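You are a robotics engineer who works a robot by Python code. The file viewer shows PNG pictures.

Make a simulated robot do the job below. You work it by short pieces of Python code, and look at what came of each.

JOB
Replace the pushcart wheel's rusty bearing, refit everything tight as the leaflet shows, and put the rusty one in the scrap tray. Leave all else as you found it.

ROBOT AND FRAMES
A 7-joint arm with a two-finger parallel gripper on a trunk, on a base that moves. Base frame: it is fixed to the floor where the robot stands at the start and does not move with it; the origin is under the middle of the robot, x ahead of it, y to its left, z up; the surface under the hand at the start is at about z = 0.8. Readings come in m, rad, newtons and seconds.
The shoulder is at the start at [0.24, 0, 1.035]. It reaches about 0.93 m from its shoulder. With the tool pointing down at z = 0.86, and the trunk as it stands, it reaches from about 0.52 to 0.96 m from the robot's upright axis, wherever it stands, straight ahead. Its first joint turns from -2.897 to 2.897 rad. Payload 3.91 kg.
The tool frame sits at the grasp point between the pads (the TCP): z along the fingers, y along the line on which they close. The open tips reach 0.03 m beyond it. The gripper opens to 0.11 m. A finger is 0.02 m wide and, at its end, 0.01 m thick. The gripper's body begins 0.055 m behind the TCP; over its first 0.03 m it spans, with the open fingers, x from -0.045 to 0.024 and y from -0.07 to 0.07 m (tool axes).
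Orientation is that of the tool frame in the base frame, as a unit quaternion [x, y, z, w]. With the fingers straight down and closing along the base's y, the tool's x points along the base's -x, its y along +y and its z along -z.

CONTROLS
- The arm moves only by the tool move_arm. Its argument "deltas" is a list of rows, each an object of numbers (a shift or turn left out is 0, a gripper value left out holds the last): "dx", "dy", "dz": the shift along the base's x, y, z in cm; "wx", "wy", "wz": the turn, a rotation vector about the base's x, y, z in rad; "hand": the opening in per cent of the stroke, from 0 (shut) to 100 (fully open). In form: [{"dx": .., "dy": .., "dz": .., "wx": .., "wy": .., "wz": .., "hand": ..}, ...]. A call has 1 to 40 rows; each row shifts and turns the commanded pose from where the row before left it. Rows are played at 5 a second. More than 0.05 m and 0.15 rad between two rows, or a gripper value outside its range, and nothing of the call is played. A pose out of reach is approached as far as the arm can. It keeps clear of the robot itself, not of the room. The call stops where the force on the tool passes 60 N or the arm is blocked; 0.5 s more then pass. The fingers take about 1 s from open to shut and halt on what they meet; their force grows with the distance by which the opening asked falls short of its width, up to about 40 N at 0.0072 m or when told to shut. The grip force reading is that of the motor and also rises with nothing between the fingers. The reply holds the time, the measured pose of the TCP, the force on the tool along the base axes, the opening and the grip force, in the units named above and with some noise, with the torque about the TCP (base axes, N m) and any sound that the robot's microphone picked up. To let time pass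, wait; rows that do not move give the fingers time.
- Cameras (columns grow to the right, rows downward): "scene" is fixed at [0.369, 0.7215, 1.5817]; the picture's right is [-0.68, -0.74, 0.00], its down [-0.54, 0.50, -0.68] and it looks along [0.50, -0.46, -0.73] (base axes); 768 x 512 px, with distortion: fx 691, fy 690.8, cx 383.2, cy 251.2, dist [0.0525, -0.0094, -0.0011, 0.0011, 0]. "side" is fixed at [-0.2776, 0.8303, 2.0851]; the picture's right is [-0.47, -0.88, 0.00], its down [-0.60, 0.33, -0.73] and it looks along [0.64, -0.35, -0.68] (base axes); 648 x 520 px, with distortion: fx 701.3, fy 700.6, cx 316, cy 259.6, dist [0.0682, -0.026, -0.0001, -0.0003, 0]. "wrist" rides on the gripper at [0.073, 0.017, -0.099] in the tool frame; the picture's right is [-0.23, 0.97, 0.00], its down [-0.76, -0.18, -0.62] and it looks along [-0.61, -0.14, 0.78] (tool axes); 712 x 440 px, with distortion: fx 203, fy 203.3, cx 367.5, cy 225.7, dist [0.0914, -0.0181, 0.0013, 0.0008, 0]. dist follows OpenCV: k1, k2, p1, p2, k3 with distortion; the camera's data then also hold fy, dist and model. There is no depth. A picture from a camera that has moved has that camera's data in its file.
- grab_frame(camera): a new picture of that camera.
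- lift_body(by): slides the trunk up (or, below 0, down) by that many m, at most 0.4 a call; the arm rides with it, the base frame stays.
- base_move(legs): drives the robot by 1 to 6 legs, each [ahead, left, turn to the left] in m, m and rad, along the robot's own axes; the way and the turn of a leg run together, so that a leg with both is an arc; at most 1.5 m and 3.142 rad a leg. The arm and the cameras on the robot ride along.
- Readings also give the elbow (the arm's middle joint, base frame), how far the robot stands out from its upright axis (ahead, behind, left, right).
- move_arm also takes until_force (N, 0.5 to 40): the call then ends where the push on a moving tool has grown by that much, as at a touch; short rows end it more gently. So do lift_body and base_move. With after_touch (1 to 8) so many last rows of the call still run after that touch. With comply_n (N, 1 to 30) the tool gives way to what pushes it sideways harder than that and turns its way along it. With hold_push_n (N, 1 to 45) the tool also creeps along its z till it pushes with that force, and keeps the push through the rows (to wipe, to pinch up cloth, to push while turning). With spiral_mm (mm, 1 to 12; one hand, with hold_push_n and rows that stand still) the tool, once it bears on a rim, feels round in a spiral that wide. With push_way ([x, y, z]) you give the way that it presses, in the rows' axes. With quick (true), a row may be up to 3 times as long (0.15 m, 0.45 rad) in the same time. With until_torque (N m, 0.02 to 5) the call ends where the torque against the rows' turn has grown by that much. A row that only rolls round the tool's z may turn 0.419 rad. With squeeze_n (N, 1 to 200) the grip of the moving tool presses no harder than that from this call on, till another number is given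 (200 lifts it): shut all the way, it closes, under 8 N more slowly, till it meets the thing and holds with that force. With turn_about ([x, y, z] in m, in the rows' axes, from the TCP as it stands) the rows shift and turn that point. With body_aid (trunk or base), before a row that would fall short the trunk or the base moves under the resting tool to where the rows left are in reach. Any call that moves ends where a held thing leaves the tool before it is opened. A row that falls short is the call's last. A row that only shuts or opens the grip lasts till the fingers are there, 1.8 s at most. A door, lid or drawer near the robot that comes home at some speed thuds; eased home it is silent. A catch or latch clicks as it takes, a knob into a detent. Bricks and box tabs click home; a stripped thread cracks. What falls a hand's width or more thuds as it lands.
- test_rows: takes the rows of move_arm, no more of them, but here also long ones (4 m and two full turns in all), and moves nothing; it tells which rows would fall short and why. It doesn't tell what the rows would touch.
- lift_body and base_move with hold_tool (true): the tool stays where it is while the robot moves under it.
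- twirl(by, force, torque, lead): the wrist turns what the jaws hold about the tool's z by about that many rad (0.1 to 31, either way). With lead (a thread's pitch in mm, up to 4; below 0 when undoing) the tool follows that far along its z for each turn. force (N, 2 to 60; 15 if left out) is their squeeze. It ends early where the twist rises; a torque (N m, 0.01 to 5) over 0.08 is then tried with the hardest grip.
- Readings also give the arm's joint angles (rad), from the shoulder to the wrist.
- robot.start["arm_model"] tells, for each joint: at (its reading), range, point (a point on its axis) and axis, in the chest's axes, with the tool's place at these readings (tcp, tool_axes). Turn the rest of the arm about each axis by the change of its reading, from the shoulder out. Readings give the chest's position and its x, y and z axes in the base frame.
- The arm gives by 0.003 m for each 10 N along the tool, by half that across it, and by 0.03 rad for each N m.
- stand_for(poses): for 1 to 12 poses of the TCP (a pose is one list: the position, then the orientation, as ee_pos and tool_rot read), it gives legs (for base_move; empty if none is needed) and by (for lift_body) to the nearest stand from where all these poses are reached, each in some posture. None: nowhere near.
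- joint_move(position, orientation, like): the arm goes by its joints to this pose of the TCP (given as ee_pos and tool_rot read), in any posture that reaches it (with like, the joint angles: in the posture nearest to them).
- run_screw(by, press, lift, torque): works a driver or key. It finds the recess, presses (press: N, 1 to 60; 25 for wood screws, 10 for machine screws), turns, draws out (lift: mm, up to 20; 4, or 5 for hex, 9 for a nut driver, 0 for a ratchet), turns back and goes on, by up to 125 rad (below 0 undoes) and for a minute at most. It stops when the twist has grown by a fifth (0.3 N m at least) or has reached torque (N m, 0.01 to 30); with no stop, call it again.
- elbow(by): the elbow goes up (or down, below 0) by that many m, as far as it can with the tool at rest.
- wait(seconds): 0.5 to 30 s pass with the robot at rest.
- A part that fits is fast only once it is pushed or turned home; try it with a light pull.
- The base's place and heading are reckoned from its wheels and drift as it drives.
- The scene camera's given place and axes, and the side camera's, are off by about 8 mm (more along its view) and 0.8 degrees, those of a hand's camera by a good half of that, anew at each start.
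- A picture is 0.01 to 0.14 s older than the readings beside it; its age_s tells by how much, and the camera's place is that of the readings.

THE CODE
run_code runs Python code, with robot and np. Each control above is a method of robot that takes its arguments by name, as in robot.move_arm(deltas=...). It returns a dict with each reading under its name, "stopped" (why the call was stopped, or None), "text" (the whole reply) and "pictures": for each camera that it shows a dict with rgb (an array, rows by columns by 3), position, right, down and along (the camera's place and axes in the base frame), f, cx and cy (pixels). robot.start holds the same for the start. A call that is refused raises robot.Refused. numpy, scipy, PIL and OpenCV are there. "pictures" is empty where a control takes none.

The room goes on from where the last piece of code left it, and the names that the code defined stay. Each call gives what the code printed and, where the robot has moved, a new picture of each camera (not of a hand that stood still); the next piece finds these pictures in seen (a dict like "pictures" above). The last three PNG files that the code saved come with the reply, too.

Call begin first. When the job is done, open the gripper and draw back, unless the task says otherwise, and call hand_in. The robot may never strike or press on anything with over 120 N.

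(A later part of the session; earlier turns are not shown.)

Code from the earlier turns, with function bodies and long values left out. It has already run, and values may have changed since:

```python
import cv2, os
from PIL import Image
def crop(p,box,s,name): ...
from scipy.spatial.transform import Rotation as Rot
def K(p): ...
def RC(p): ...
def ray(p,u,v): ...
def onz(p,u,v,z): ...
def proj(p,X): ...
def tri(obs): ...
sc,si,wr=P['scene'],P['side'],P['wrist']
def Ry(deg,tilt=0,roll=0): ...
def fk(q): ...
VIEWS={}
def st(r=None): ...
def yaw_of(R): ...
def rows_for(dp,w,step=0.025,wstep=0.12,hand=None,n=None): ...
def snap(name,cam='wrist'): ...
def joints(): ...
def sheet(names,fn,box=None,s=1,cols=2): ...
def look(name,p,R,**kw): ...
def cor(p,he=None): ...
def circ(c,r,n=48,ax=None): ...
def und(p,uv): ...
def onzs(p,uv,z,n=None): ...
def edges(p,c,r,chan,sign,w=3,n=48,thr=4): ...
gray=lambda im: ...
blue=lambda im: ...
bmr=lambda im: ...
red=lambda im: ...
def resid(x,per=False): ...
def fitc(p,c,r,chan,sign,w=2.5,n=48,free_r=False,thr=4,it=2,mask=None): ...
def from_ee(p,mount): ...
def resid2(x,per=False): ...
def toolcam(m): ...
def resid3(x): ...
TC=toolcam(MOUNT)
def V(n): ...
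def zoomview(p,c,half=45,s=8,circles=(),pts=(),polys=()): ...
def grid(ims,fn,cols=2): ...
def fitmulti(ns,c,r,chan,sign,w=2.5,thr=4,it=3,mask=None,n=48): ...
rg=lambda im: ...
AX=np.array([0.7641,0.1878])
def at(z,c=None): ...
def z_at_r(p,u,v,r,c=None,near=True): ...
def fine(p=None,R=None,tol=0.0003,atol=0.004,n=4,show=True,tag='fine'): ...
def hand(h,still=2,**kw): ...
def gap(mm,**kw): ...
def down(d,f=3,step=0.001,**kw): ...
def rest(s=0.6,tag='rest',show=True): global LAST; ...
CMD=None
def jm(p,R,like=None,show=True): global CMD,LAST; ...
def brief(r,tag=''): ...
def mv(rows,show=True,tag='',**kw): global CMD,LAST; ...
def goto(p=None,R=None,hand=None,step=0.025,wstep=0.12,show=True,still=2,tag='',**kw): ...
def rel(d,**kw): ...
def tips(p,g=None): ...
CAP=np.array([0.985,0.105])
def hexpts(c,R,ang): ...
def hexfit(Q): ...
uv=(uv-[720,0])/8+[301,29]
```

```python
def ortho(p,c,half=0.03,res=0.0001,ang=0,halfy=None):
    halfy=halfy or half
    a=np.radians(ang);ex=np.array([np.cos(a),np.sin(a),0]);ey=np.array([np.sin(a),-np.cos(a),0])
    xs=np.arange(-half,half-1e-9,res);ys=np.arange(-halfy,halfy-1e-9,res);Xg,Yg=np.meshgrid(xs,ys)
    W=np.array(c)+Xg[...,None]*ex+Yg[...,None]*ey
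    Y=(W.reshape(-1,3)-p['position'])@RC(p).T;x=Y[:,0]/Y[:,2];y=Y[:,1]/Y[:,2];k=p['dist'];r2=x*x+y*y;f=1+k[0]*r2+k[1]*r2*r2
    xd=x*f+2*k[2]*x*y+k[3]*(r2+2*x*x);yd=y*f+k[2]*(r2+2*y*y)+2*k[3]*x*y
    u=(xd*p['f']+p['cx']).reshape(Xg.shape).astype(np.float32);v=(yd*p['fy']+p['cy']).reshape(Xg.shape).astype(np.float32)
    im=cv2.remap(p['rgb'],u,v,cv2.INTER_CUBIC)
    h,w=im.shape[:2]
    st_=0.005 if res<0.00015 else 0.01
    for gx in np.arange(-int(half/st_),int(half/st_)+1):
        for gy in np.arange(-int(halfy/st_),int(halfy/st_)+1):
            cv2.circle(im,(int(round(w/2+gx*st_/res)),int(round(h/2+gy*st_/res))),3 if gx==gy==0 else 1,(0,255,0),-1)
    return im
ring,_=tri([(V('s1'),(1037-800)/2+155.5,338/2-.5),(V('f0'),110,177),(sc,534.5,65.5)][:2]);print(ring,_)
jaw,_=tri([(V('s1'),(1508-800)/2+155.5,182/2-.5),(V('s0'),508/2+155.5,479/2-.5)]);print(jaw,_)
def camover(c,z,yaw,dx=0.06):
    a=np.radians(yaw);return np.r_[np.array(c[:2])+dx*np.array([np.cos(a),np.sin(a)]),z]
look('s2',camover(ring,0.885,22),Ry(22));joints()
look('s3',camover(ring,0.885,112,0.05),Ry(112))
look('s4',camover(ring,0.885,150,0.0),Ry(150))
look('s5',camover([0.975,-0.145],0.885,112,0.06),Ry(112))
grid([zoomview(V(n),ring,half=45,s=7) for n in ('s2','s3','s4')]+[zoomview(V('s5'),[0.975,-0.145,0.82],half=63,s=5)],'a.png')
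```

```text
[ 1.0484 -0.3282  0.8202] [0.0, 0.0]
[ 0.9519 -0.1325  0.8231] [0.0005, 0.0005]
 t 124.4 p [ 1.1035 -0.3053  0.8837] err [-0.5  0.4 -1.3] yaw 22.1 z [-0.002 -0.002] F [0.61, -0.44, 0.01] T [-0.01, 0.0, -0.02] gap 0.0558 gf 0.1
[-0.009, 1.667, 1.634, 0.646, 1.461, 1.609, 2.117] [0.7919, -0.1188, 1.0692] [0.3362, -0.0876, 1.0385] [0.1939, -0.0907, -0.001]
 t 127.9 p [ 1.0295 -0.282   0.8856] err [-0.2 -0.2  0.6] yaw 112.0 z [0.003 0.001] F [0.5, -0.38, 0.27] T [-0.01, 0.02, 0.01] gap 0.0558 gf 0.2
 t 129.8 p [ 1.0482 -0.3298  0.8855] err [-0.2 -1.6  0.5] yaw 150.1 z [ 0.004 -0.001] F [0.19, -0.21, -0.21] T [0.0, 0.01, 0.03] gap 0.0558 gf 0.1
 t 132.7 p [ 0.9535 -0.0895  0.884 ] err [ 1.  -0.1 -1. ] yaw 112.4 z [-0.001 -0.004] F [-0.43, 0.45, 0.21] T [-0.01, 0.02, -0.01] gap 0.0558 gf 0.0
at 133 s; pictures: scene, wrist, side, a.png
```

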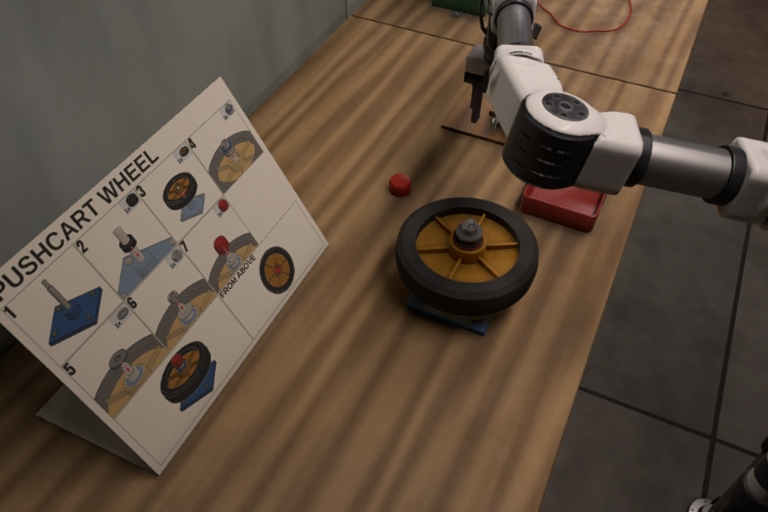

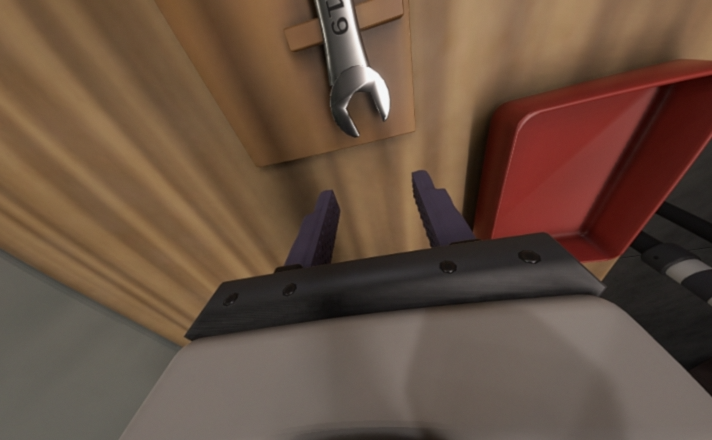

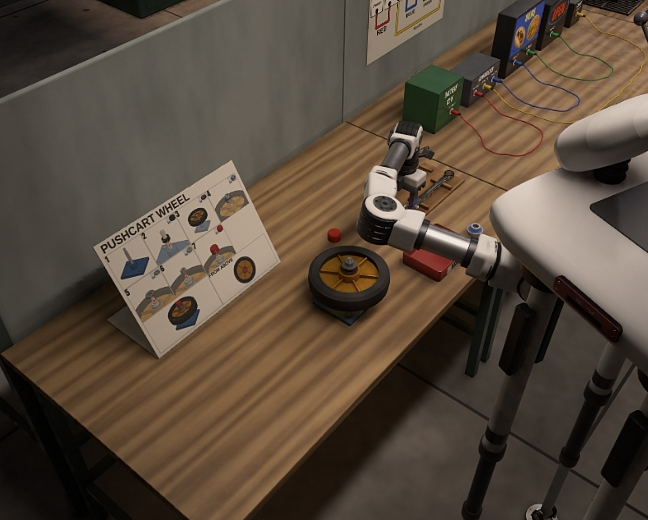

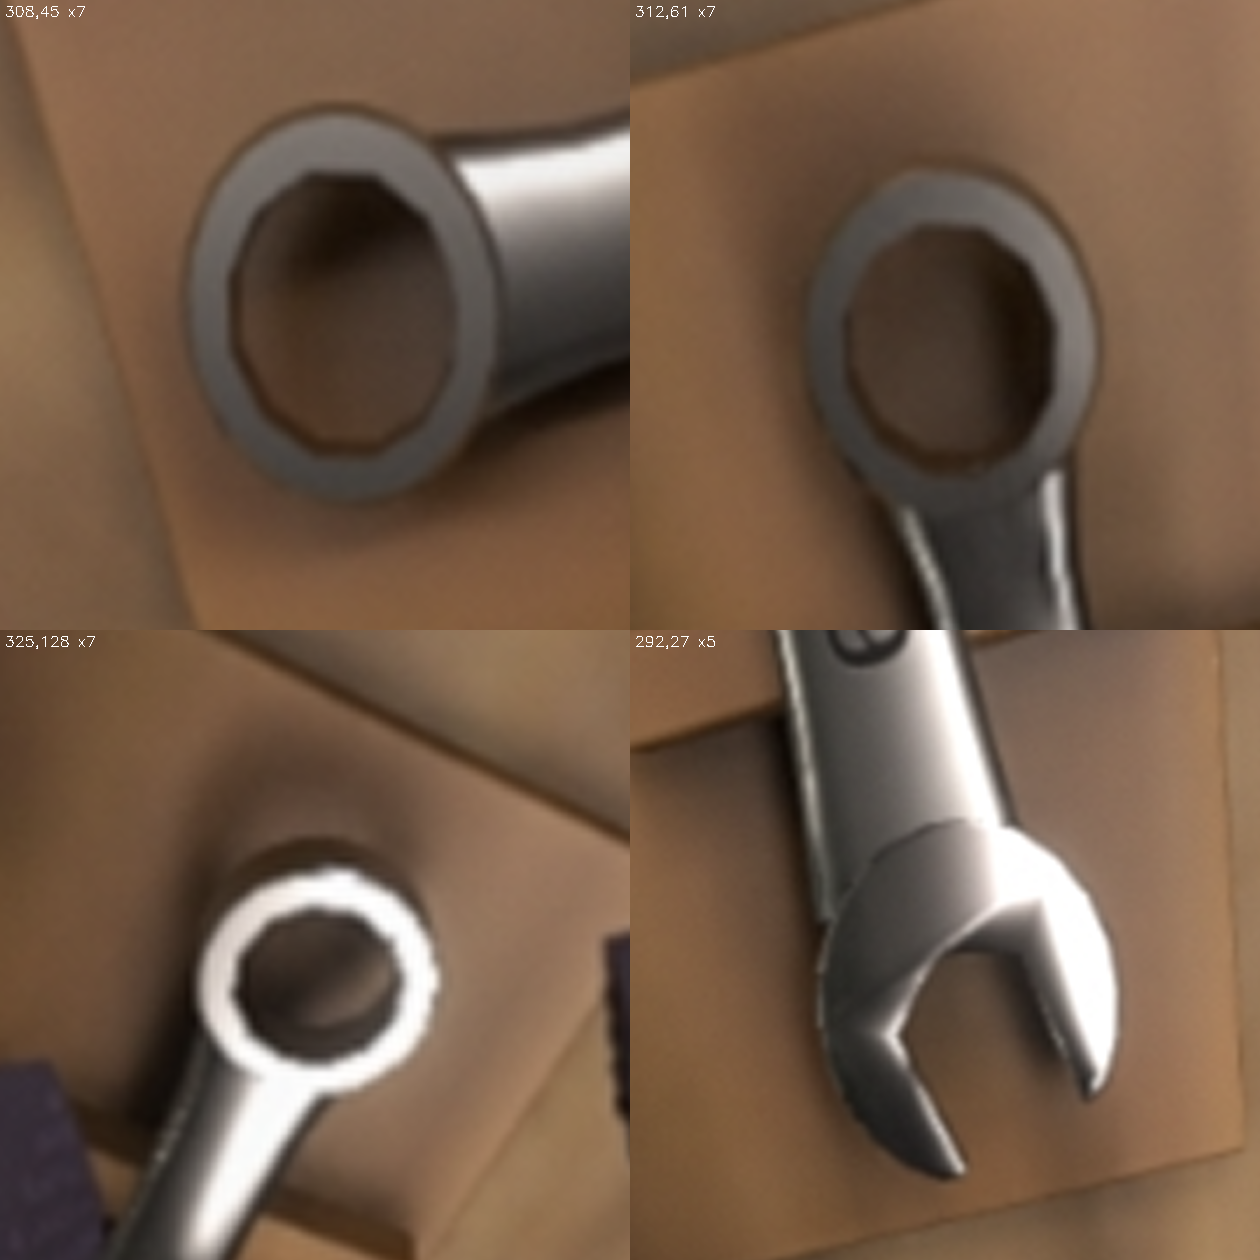

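```python
x,k,sd=fitmulti(['s2','s3','s4','s1'],[1.0484,-0.3282,0.823],0.0155,bmr,-1,w=3,thr=2);print(x,k,sd)
RING=x[:3].copy()
print(fitmulti(['s2','s3','s4'],RING,0.0108,blue,1,w=2,thr=2))
print(tri([(V('s1'),(1508-800)/2+155.5,182/2-.5),(V('s0'),508/2+155.5,479/2-.5),(V('s5'),292+(1092-630)/5,27+(1095-630)/5)]))
ims=[ortho(V(n),RING,0.025,0.0001,ang=112) for n in ('s2','s3','s4')]
grid(ims,'a.png',cols=3)
mid=RING+0.11*np.array([np.cos(np.radians(112)),np.sin(np.radians(112)),0]);mid[2]=0.821
Image.fromarray(np.vstack([ortho(V(n),mid,0.14,0.0002,ang=112,halfy=0.04) for n in ('s1','s0','s5')])).save('b.png');print(mid)
```

```text
[ 1.0476 -0.3262  0.8271  0.0144] 157 0.19
(array([ 1.0476, -0.3261,  0.8268,  0.0105]), 144, 0.27)
(array([ 0.9519, -0.1317,  0.8223]), [0.0007, 0.0005, 0.0004])
[ 1.0064 -0.2242  0.821 ]
at 133 s; pictures: a.png, b.png
```

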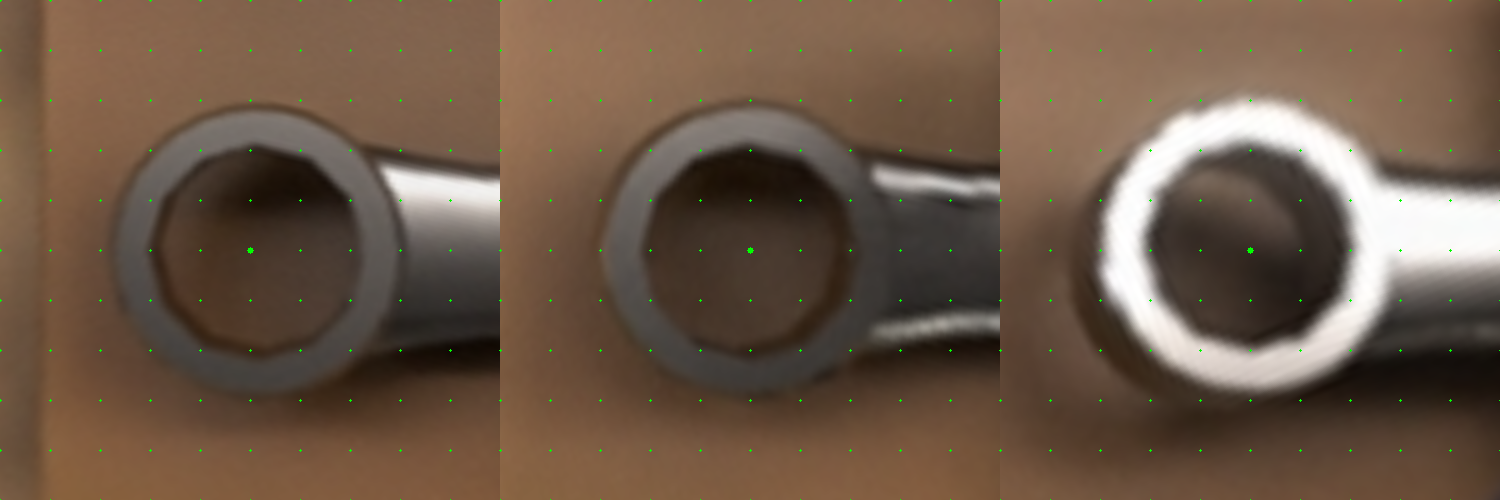

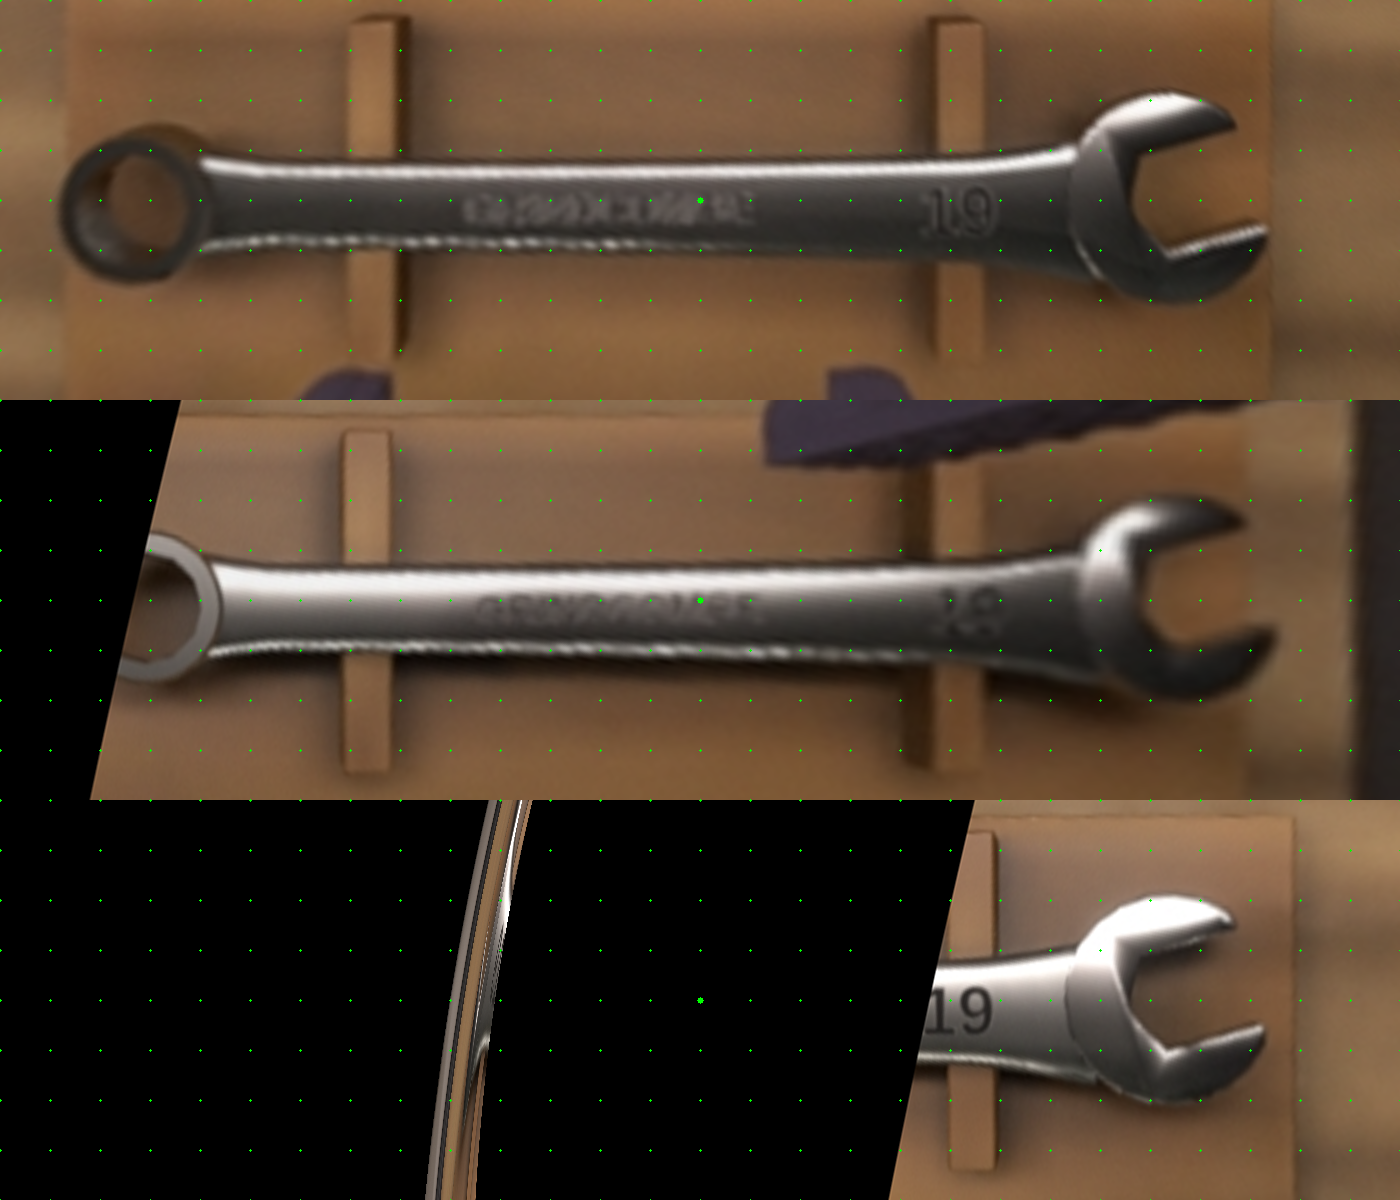

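```python
def U(deg): return np.array([np.cos(np.radians(deg)),np.sin(np.radians(deg)),0.])
SPG=mid+0.014*U(112)+0.0015*U(22);print(SPG)
goto([SPG[0],SPG[1],0.92],Ry(200));joints()
goto([SPG[0],SPG[1],0.92],Ry(292));joints()
look('s6',[SPG[0],SPG[1],0.87],Ry(292));joints()
Image.fromarray(np.vstack([ortho(V(n),[mid[0],mid[1],0.823],0.14,0.0002,ang=112,halfy=0.04) for n in ('s6','s5')])).save('b.png')
```

```text
[ 1.0026 -0.2107  0.821 ]
 t 135.8 p [ 1.0027 -0.2104  0.9225] err [0.1 0.3 2.5] yaw -160.1 z [-0.004 -0.001] F [0.27, -0.73, -0.26] T [0.03, 0.01, 0.01] gap 0.0558 gf 0.1
[-0.51, 1.881, 1.698, 1.438, 1.244, 1.492, -1.243] [0.7508, 0.049, 1.1429] [0.3362, -0.0874, 1.0385] [0.1939, -0.0907, -0.001]
 t 139.1 p [ 1.0041 -0.2108  0.921 ] err [ 1.5 -0.1  1. ] yaw -68.2 z [0.003 0.001] F [-0.04, -0.04, -0.07] T [0.01, -0.01, 0.02] gap 0.0558 gf 0.0
[-0.497, 1.953, 1.785, 1.438, 1.161, 1.422, -2.822] [0.7462, 0.0436, 1.1648] [0.3332, -0.0874, 1.0374] [0.1939, -0.0907, -0.001]
 t 140.2 p [ 1.0035 -0.2109  0.8704] err [ 0.9 -0.2  0.4] yaw -68.1 z [ 0.003 -0.002] F [0.42, 0.04, -0.52] T [0.0, 0.04, -0.01] gap 0.0558 gf 0.1
[-0.489, 1.892, 1.841, 1.464, 1.215, 1.347, -2.843] [0.7568, 0.0466, 1.1416] [0.3332, -0.0875, 1.0374] [0.1939, -0.0907, -0.001]
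at 140 s; pictures: scene, wrist, side, b.png
```

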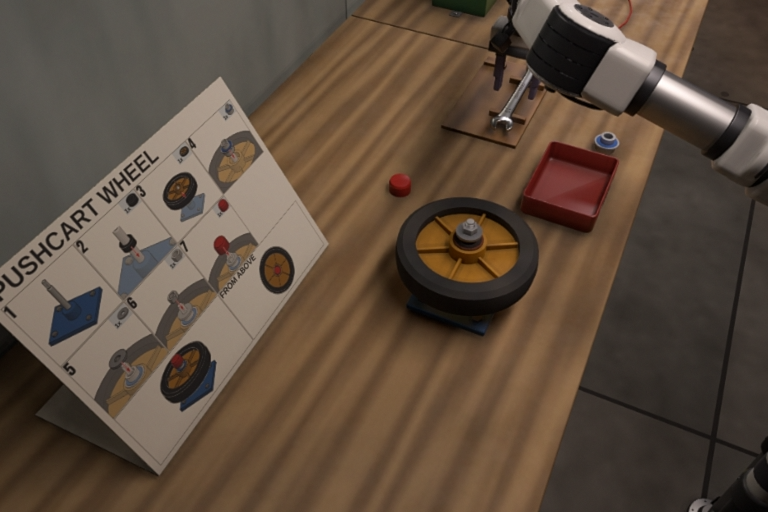

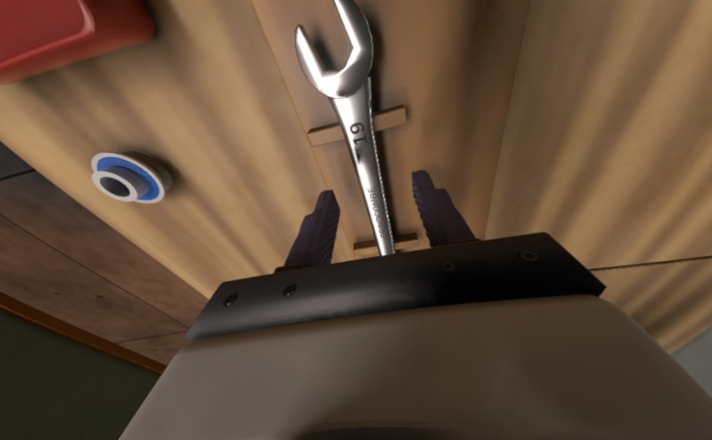

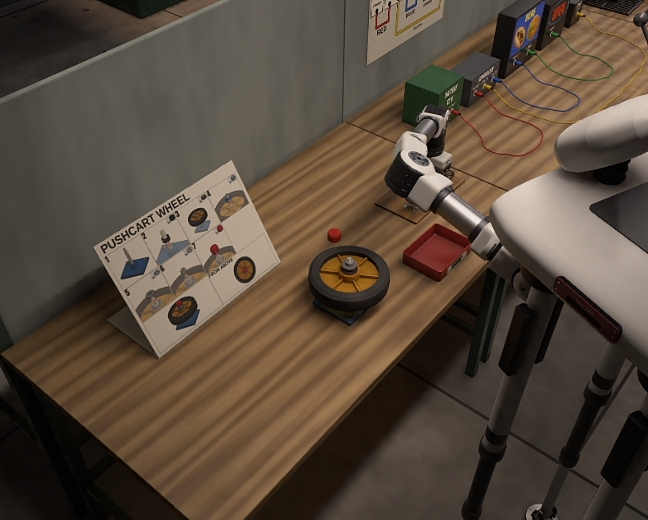

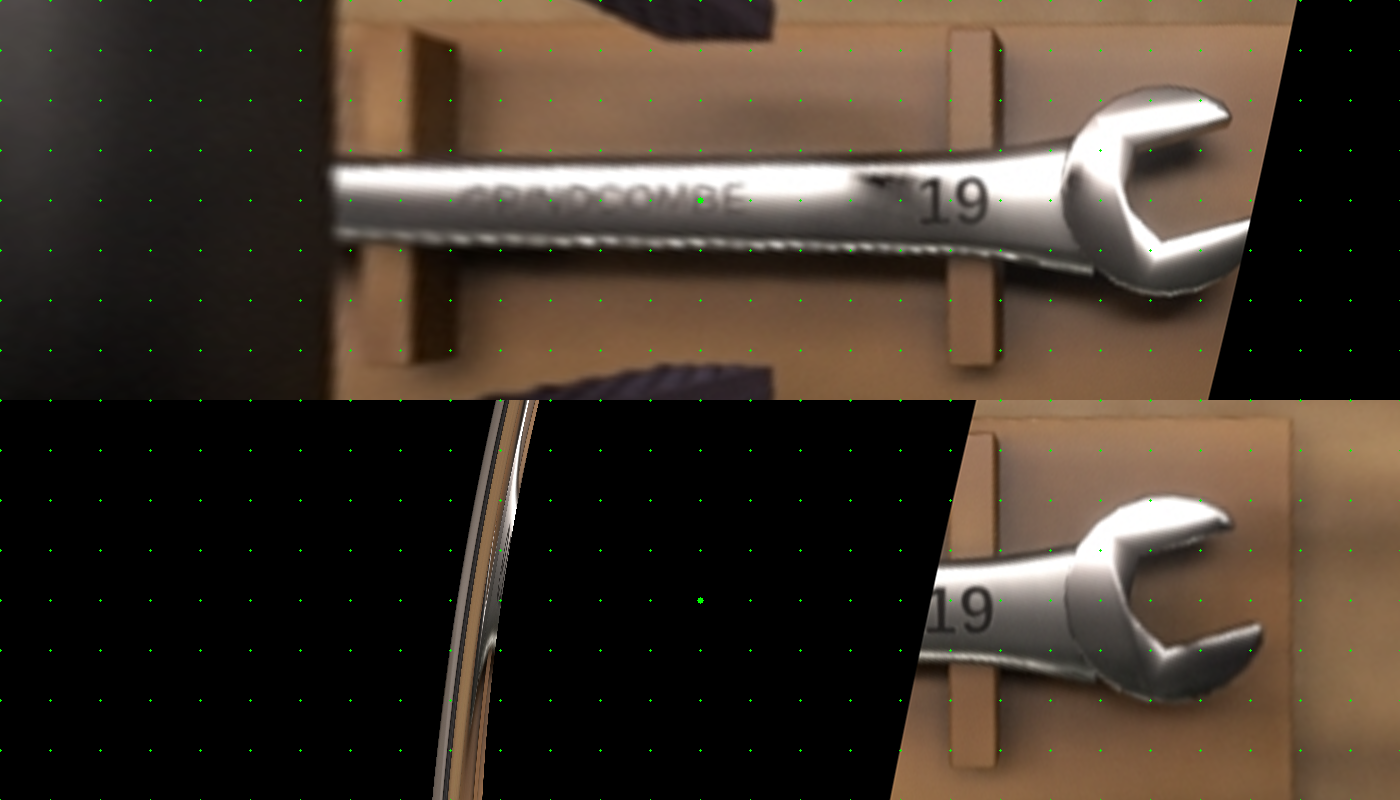

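```python
SPG=mid+0.014*U(112)-0.0003*U(22)
goto([SPG[0],SPG[1],0.855],hand=36,step=0.01)
goto([SPG[0],SPG[1],0.842],step=0.003,until_force=4)
snap('s7');hand(0,still=3,squeeze_n=200);snap('s8');SPPOSE=(st(),[CMD[0].copy(),CMD[1]])
rel([0,0,0.03],step=0.005,still=3);snap('s9')
def toolview(n):
    q=dict(VIEWS[n]);q.update({k:TC[k] for k in ('position','right','down','along')});return q
def torth(n,c,half,halfy,res):
    # tool-frame top view: x to the right, seen from behind the hand
    q=toolview(n);F=np.diag([1,-1,-1.]);q=dict(q);q['position']=F@q['position']
    for k in ('right','down','along'): q[k]=F@q[k]
    return ortho(q,F@np.array(c,float),half,res,0,halfy)
Image.fromarray(np.vstack([torth(n,[0.04,0,0.019],0.07,0.025,0.0001) for n in ('s7','s8','s9')])).save('b.png')
```

```text
t 141.1 p [ 1.0025 -0.2094  0.8545] err [ 1.6  2.  -0.5] yaw -68.1 z [ 0.003 -0.002] F [-0.2, -0.5, -0.51] T [0.03, -0.02, 0.01] gap 0.0402 gf 0.0
 t 142.7 p [ 1.003  -0.2103  0.8431] err [2.1 1.1 1.1] yaw -68.1 z [ 0.003 -0.002] F [0.15, 0.0, -0.17] T [-0.01, 0.02, -0.01] gap 0.0402 gf 0.1
 t 144.1 p [ 1.003  -0.2103  0.8431] err [2.1 1.1 1.1] yaw -68.1 z [ 0.003 -0.002] F [-0.07, 0.01, -0.08] T [-0.02, 0.01, -0.04] gap 0.019 gf 39.9
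 t 146.2 p [ 1.0006 -0.2105  0.8736] err [-0.3  0.9  1.6] yaw -68.1 z [ 0.003 -0.002] F [0.03, 0.34, -1.75] T [0.02, 0.01, 0.04] gap 0.019 gf 40.5
at 146 s; pictures: scene, wrist, side, b.png
```

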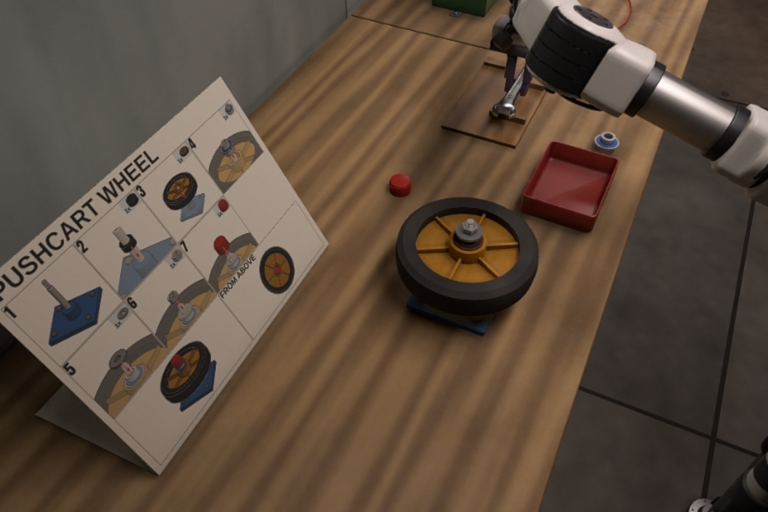

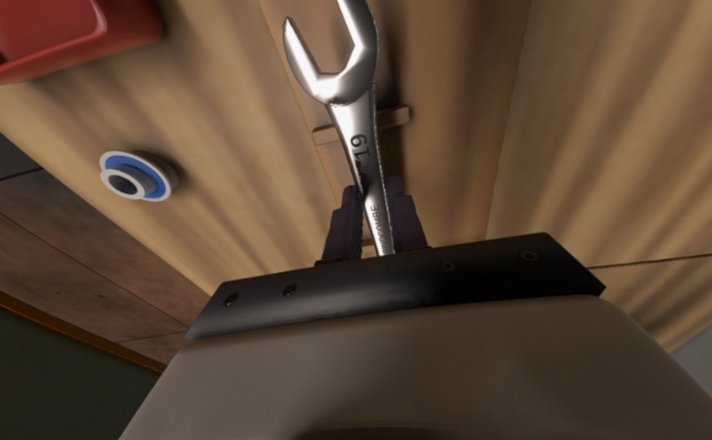

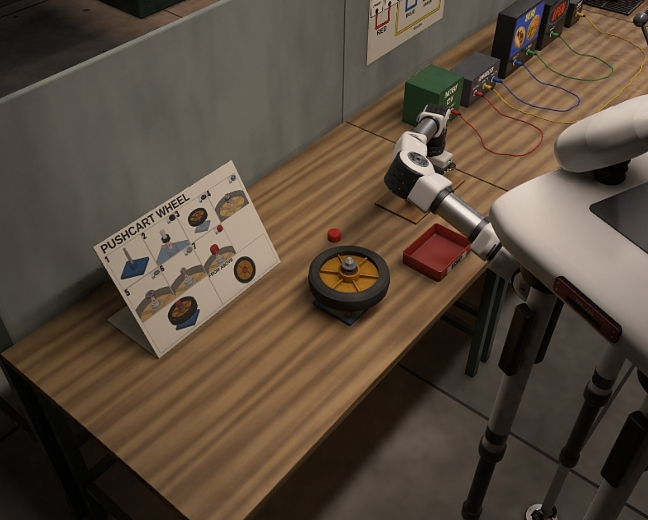

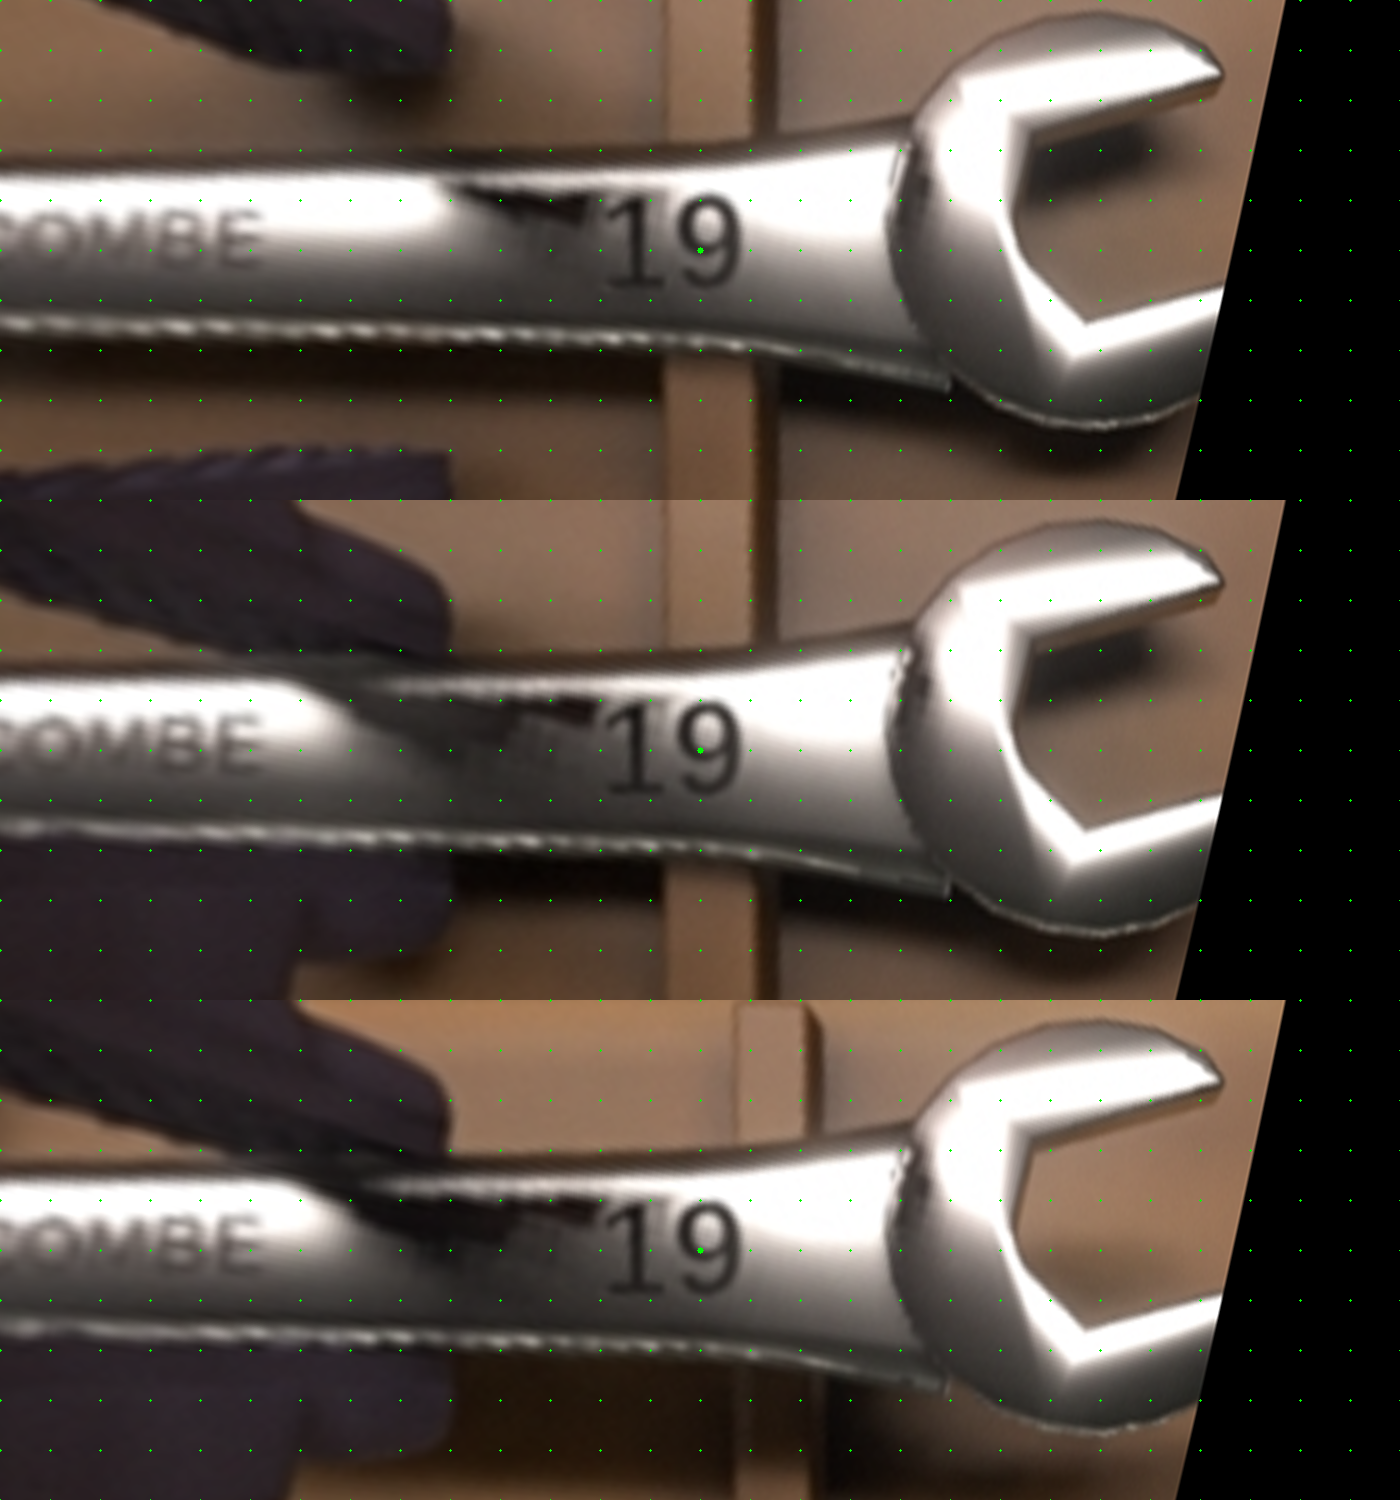

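```python
JT=np.array([0.0822,-0.0035,0.0222]);JA=194.5
uv2=np.array([(310,291),(415,287),(473,372),(267,388)],float)/8+[327,133]
for z in (0.930,0.933,0.936): 
    Q=onzs(V('n2'),uv2,z);print(z,Q[2:].mean(0),np.linalg.norm(Q[2]-Q[3]))
def jawpose(j,psi):
    R=Ry(psi);return np.array(j)-R.apply(JT),R
goto([SPG[0],SPG[1],1.01],step=0.02)
PSI=247.0
p,R=jawpose(at(0.975)-0.0*U(PSI+JA),PSI);print(p)
goto([0.86,-0.05,1.01],Ry(270),step=0.02,wstep=0.08);goto(p+[0,0,0.01],R,step=0.02,wstep=0.08);joints()
p,R=jawpose(at(0.955)-0.028*U(PSI+JA),PSI)
look('j0',p,R,step=0.01);snap('j0s','scene')
grid([zoomview(V('j0'),at(.93),half=90,s=4),zoomview(V('j0s'),at(.93),half=60,s=6)],'a.png')
```

```text
0.93 [0.765  0.1899 0.93  ] 0.02190167867755576
0.933 [0.764  0.1887 0.933 ] 0.02148790262155173
0.936 [0.7631 0.1875 0.936 ] 0.02107412656554751
 t 148.2 p [ 0.9997 -0.2119  1.0107] err [-1.2 -0.5  0.7] yaw -68.1 z [ 0.002 -0.001] F [-0.35, 0.16, -1.27] T [0.03, 0.0, 0.04] gap 0.019 gf 39.9
[0.7352 0.1108 0.9972]
 t 151.0 p [ 0.8603 -0.0502  1.0119] err [ 0.3 -0.2  1.9] yaw -89.8 z [ 0.001 -0.001] F [-0.7, 0.19, -2.0] T [0.04, -0.04, 0.0] gap 0.019 gf 40.2
 t 153.8 p [0.7361 0.1105 1.0075] err [ 0.9 -0.3  0.3] yaw -112.8 z [0.003 0.002] F [-0.1, 0.52, -1.79] T [-0.02, 0.02, -0.01] gap 0.019 gf 40.4
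[-1.726, 1.829, 1.189, 2.162, 1.143, 1.728, -1.693] [0.4142, 0.2574, 1.1423] [0.3353, -0.0869, 1.0372] [0.1939, -0.0907, -0.001]
 t 155.5 p [0.7332 0.0822 0.9777] err [ 2.1 -0.9  0.5] yaw -112.7 z [0.003 0.002] F [0.03, 0.12, -2.2] T [0.02, 0.0, 0.01] gap 0.019 gf 39.9
at 156 s; pictures: scene, wrist, side, a.png
```

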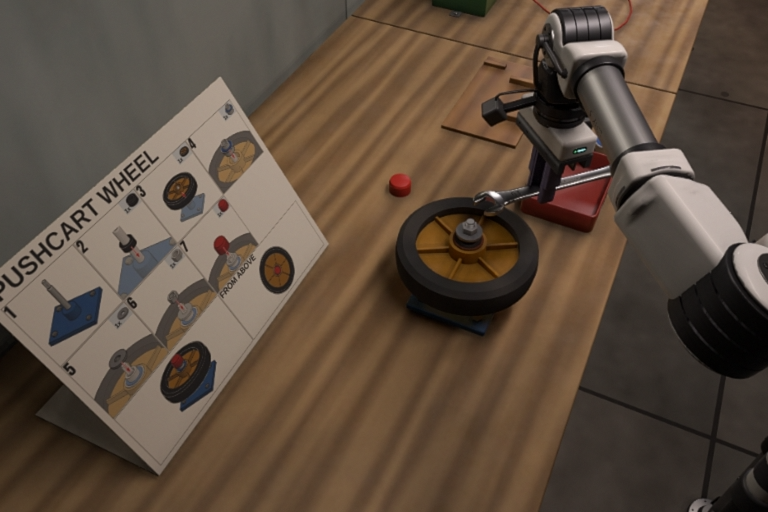

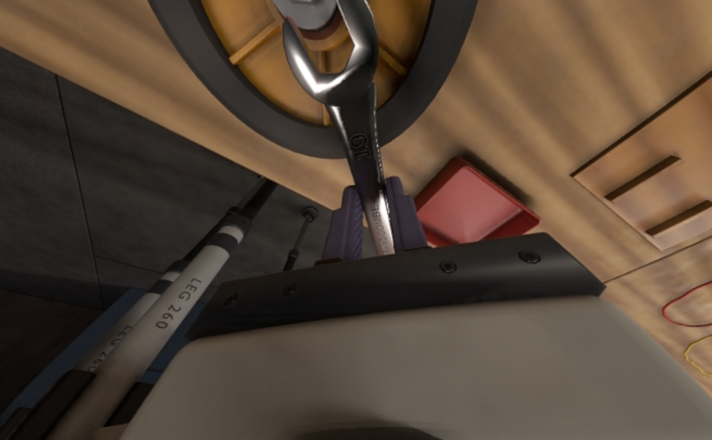

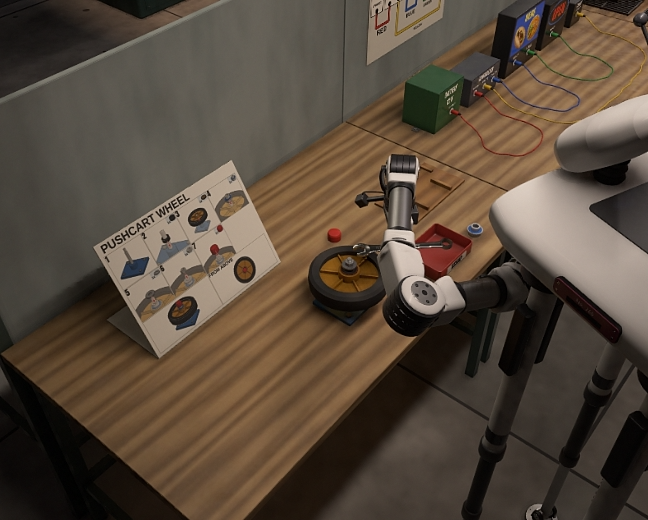

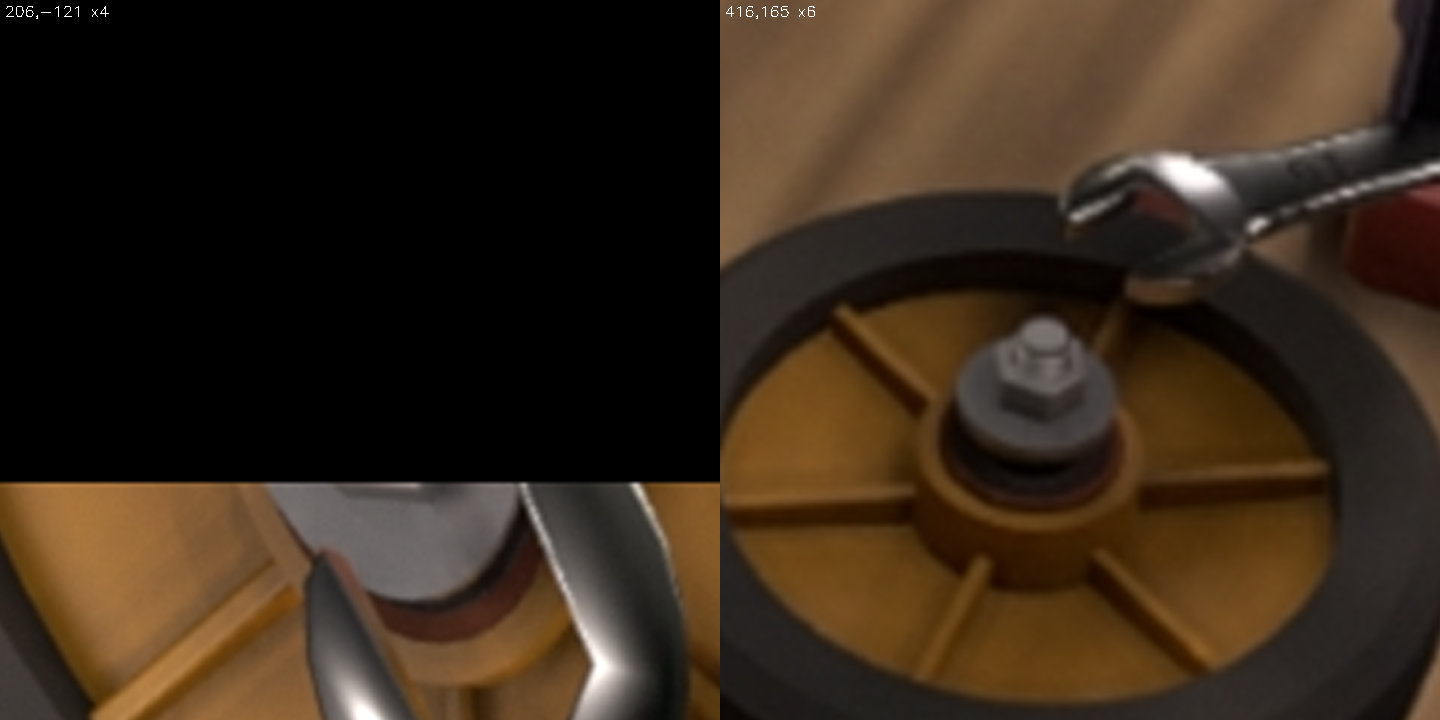

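```python
p,R=jawpose(at(0.953),PSI)
look('j1',p,R,step=0.01)
def jawpoly(p):
    Rt=Rot.from_quat(p['q']);a=np.radians(-14.5);ex=np.array([np.cos(a),np.sin(a),0]);ey=np.array([-np.sin(a),np.cos(a),0])
    return np.array([p['ee']+Rt.apply(JT+ex*u+ey*v) for u,v in ((0.013,-0.01),(-0.0065,-0.01),(-0.011,0),(-0.0065,0.01),(0.013,0.01))])
def drawpoly(im,pl,c,res,ang,col):
    a=np.radians(ang);ex=np.array([np.cos(a),np.sin(a),0]);ey=np.array([np.sin(a),-np.cos(a),0]);h,w=im.shape[:2]
    q=np.c_[(pl-c)@ex/res+w/2,(pl-c)@ey/res+h/2];cv2.polylines(im,[np.round(q*8).astype(np.int32)],False,col,1,cv2.LINE_AA,3)
def jawcheck(n,z=0.934):
    p=V(n);ang=yaw_of(Rot.from_quat(p['q']))+JA;c=at(z);im=ortho(p,c,0.03,0.0001,ang=ang,halfy=0.025);drawpoly(im,jawpoly(p),c,0.0001,ang,(255,0,0));return im
print(fitc(V('j1'),at(0.9235),0.0182,blue,-1,w=3))
grid([jawcheck('j1'),jawcheck('j1',0.9565)],'a.png')
```

```text
t 156.8 p [0.7385 0.1108 0.9755] err [3.3 0.  0.3] yaw -112.7 z [0.003 0.002] F [0.02, 0.48, -1.7] T [0.05, 0.04, -0.01] gap 0.019 gf 40.1
(array([0.7643, 0.1873, 0.9235]), 0.0182, 15, 0.12)
at 157 s; pictures: scene, wrist, side, a.png
```

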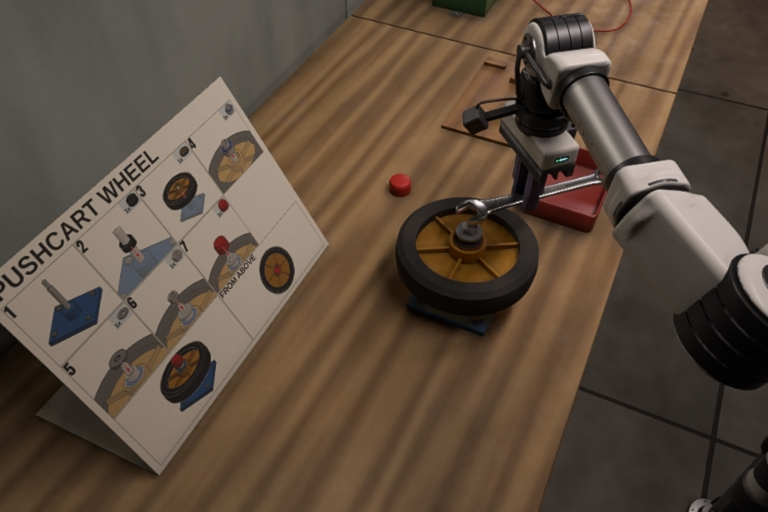

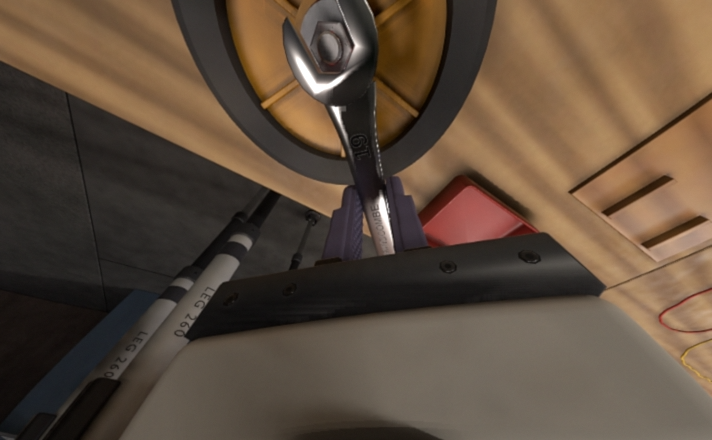

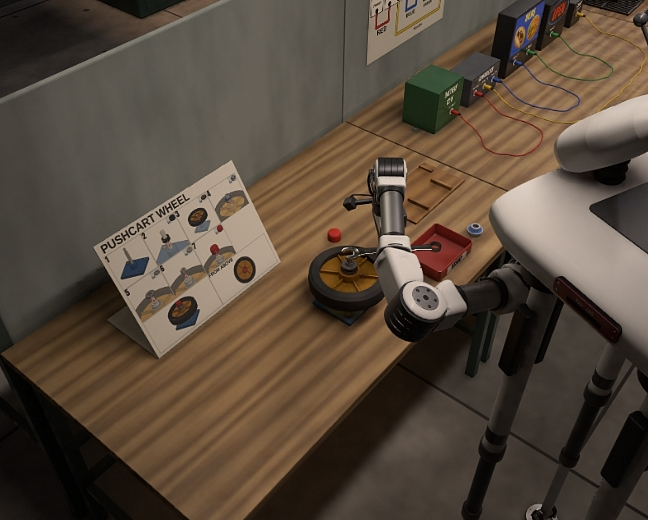

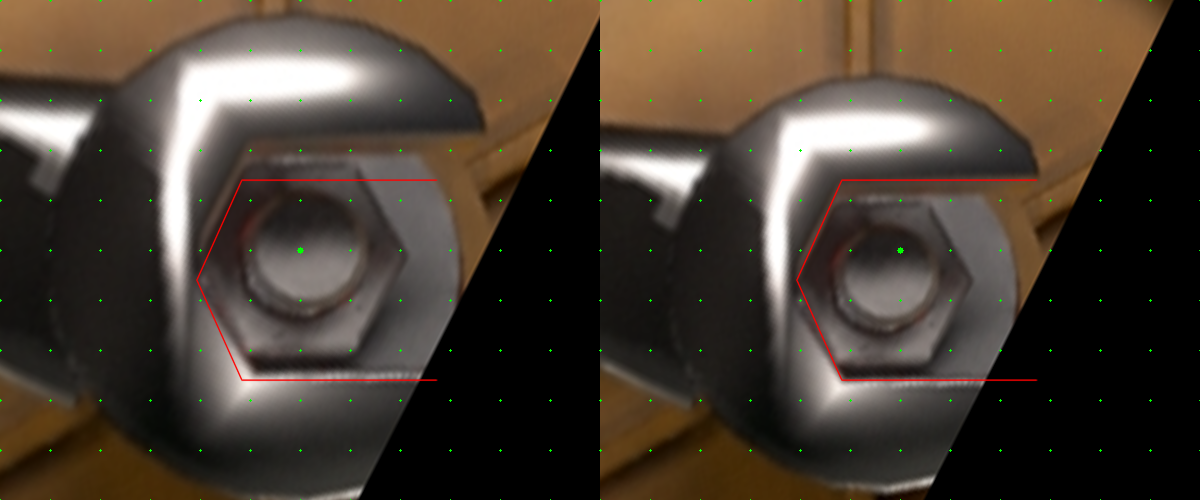

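```python
ANG=PSI+JA
rel(0.0018*U(ANG+90)-0.026*U(ANG),step=0.01)
rel([0,0,0.9292-0.953],step=0.003,until_force=2.5)
rel(0.006*U(ANG),step=0.001,until_force=2.5,still=3);snap('j2');snap('j2s','scene')
print(fitc(V('j2'),at(0.9235),0.0182,blue,-1,w=3))
grid([jawcheck('j2'),zoomview(V('j2s'),at(.93),half=25,s=12)[50:550]],'a.png')
```

```text
t 158.2 p [0.7323 0.0859 0.9758] err [2.7 0.6 0.6] yaw -112.8 z [0.002 0.001] F [-0.31, -0.28, -1.43] T [0.04, 0.01, 0.01] gap 0.019 gf 40.1
 t 160.4 p [0.7323 0.0863 0.952 ] err [2.7 1.  0.6] yaw -112.8 z [0.002 0.001] F [0.1, -0.17, -1.91] T [0.01, 0.02, -0.01] gap 0.019 gf 40.2
 t 162.6 p [0.7313 0.0923 0.9512] err [ 0.8  1.  -0.2] yaw -112.8 z [0.002 0.001] F [-0.25, 0.12, -2.17] T [0.03, -0.03, -0.03] gap 0.019 gf 40.1
(array([0.7633, 0.1887, 0.9235]), 0.0182, 17, 0.05)
at 163 s; pictures: scene, wrist, side, a.png
```

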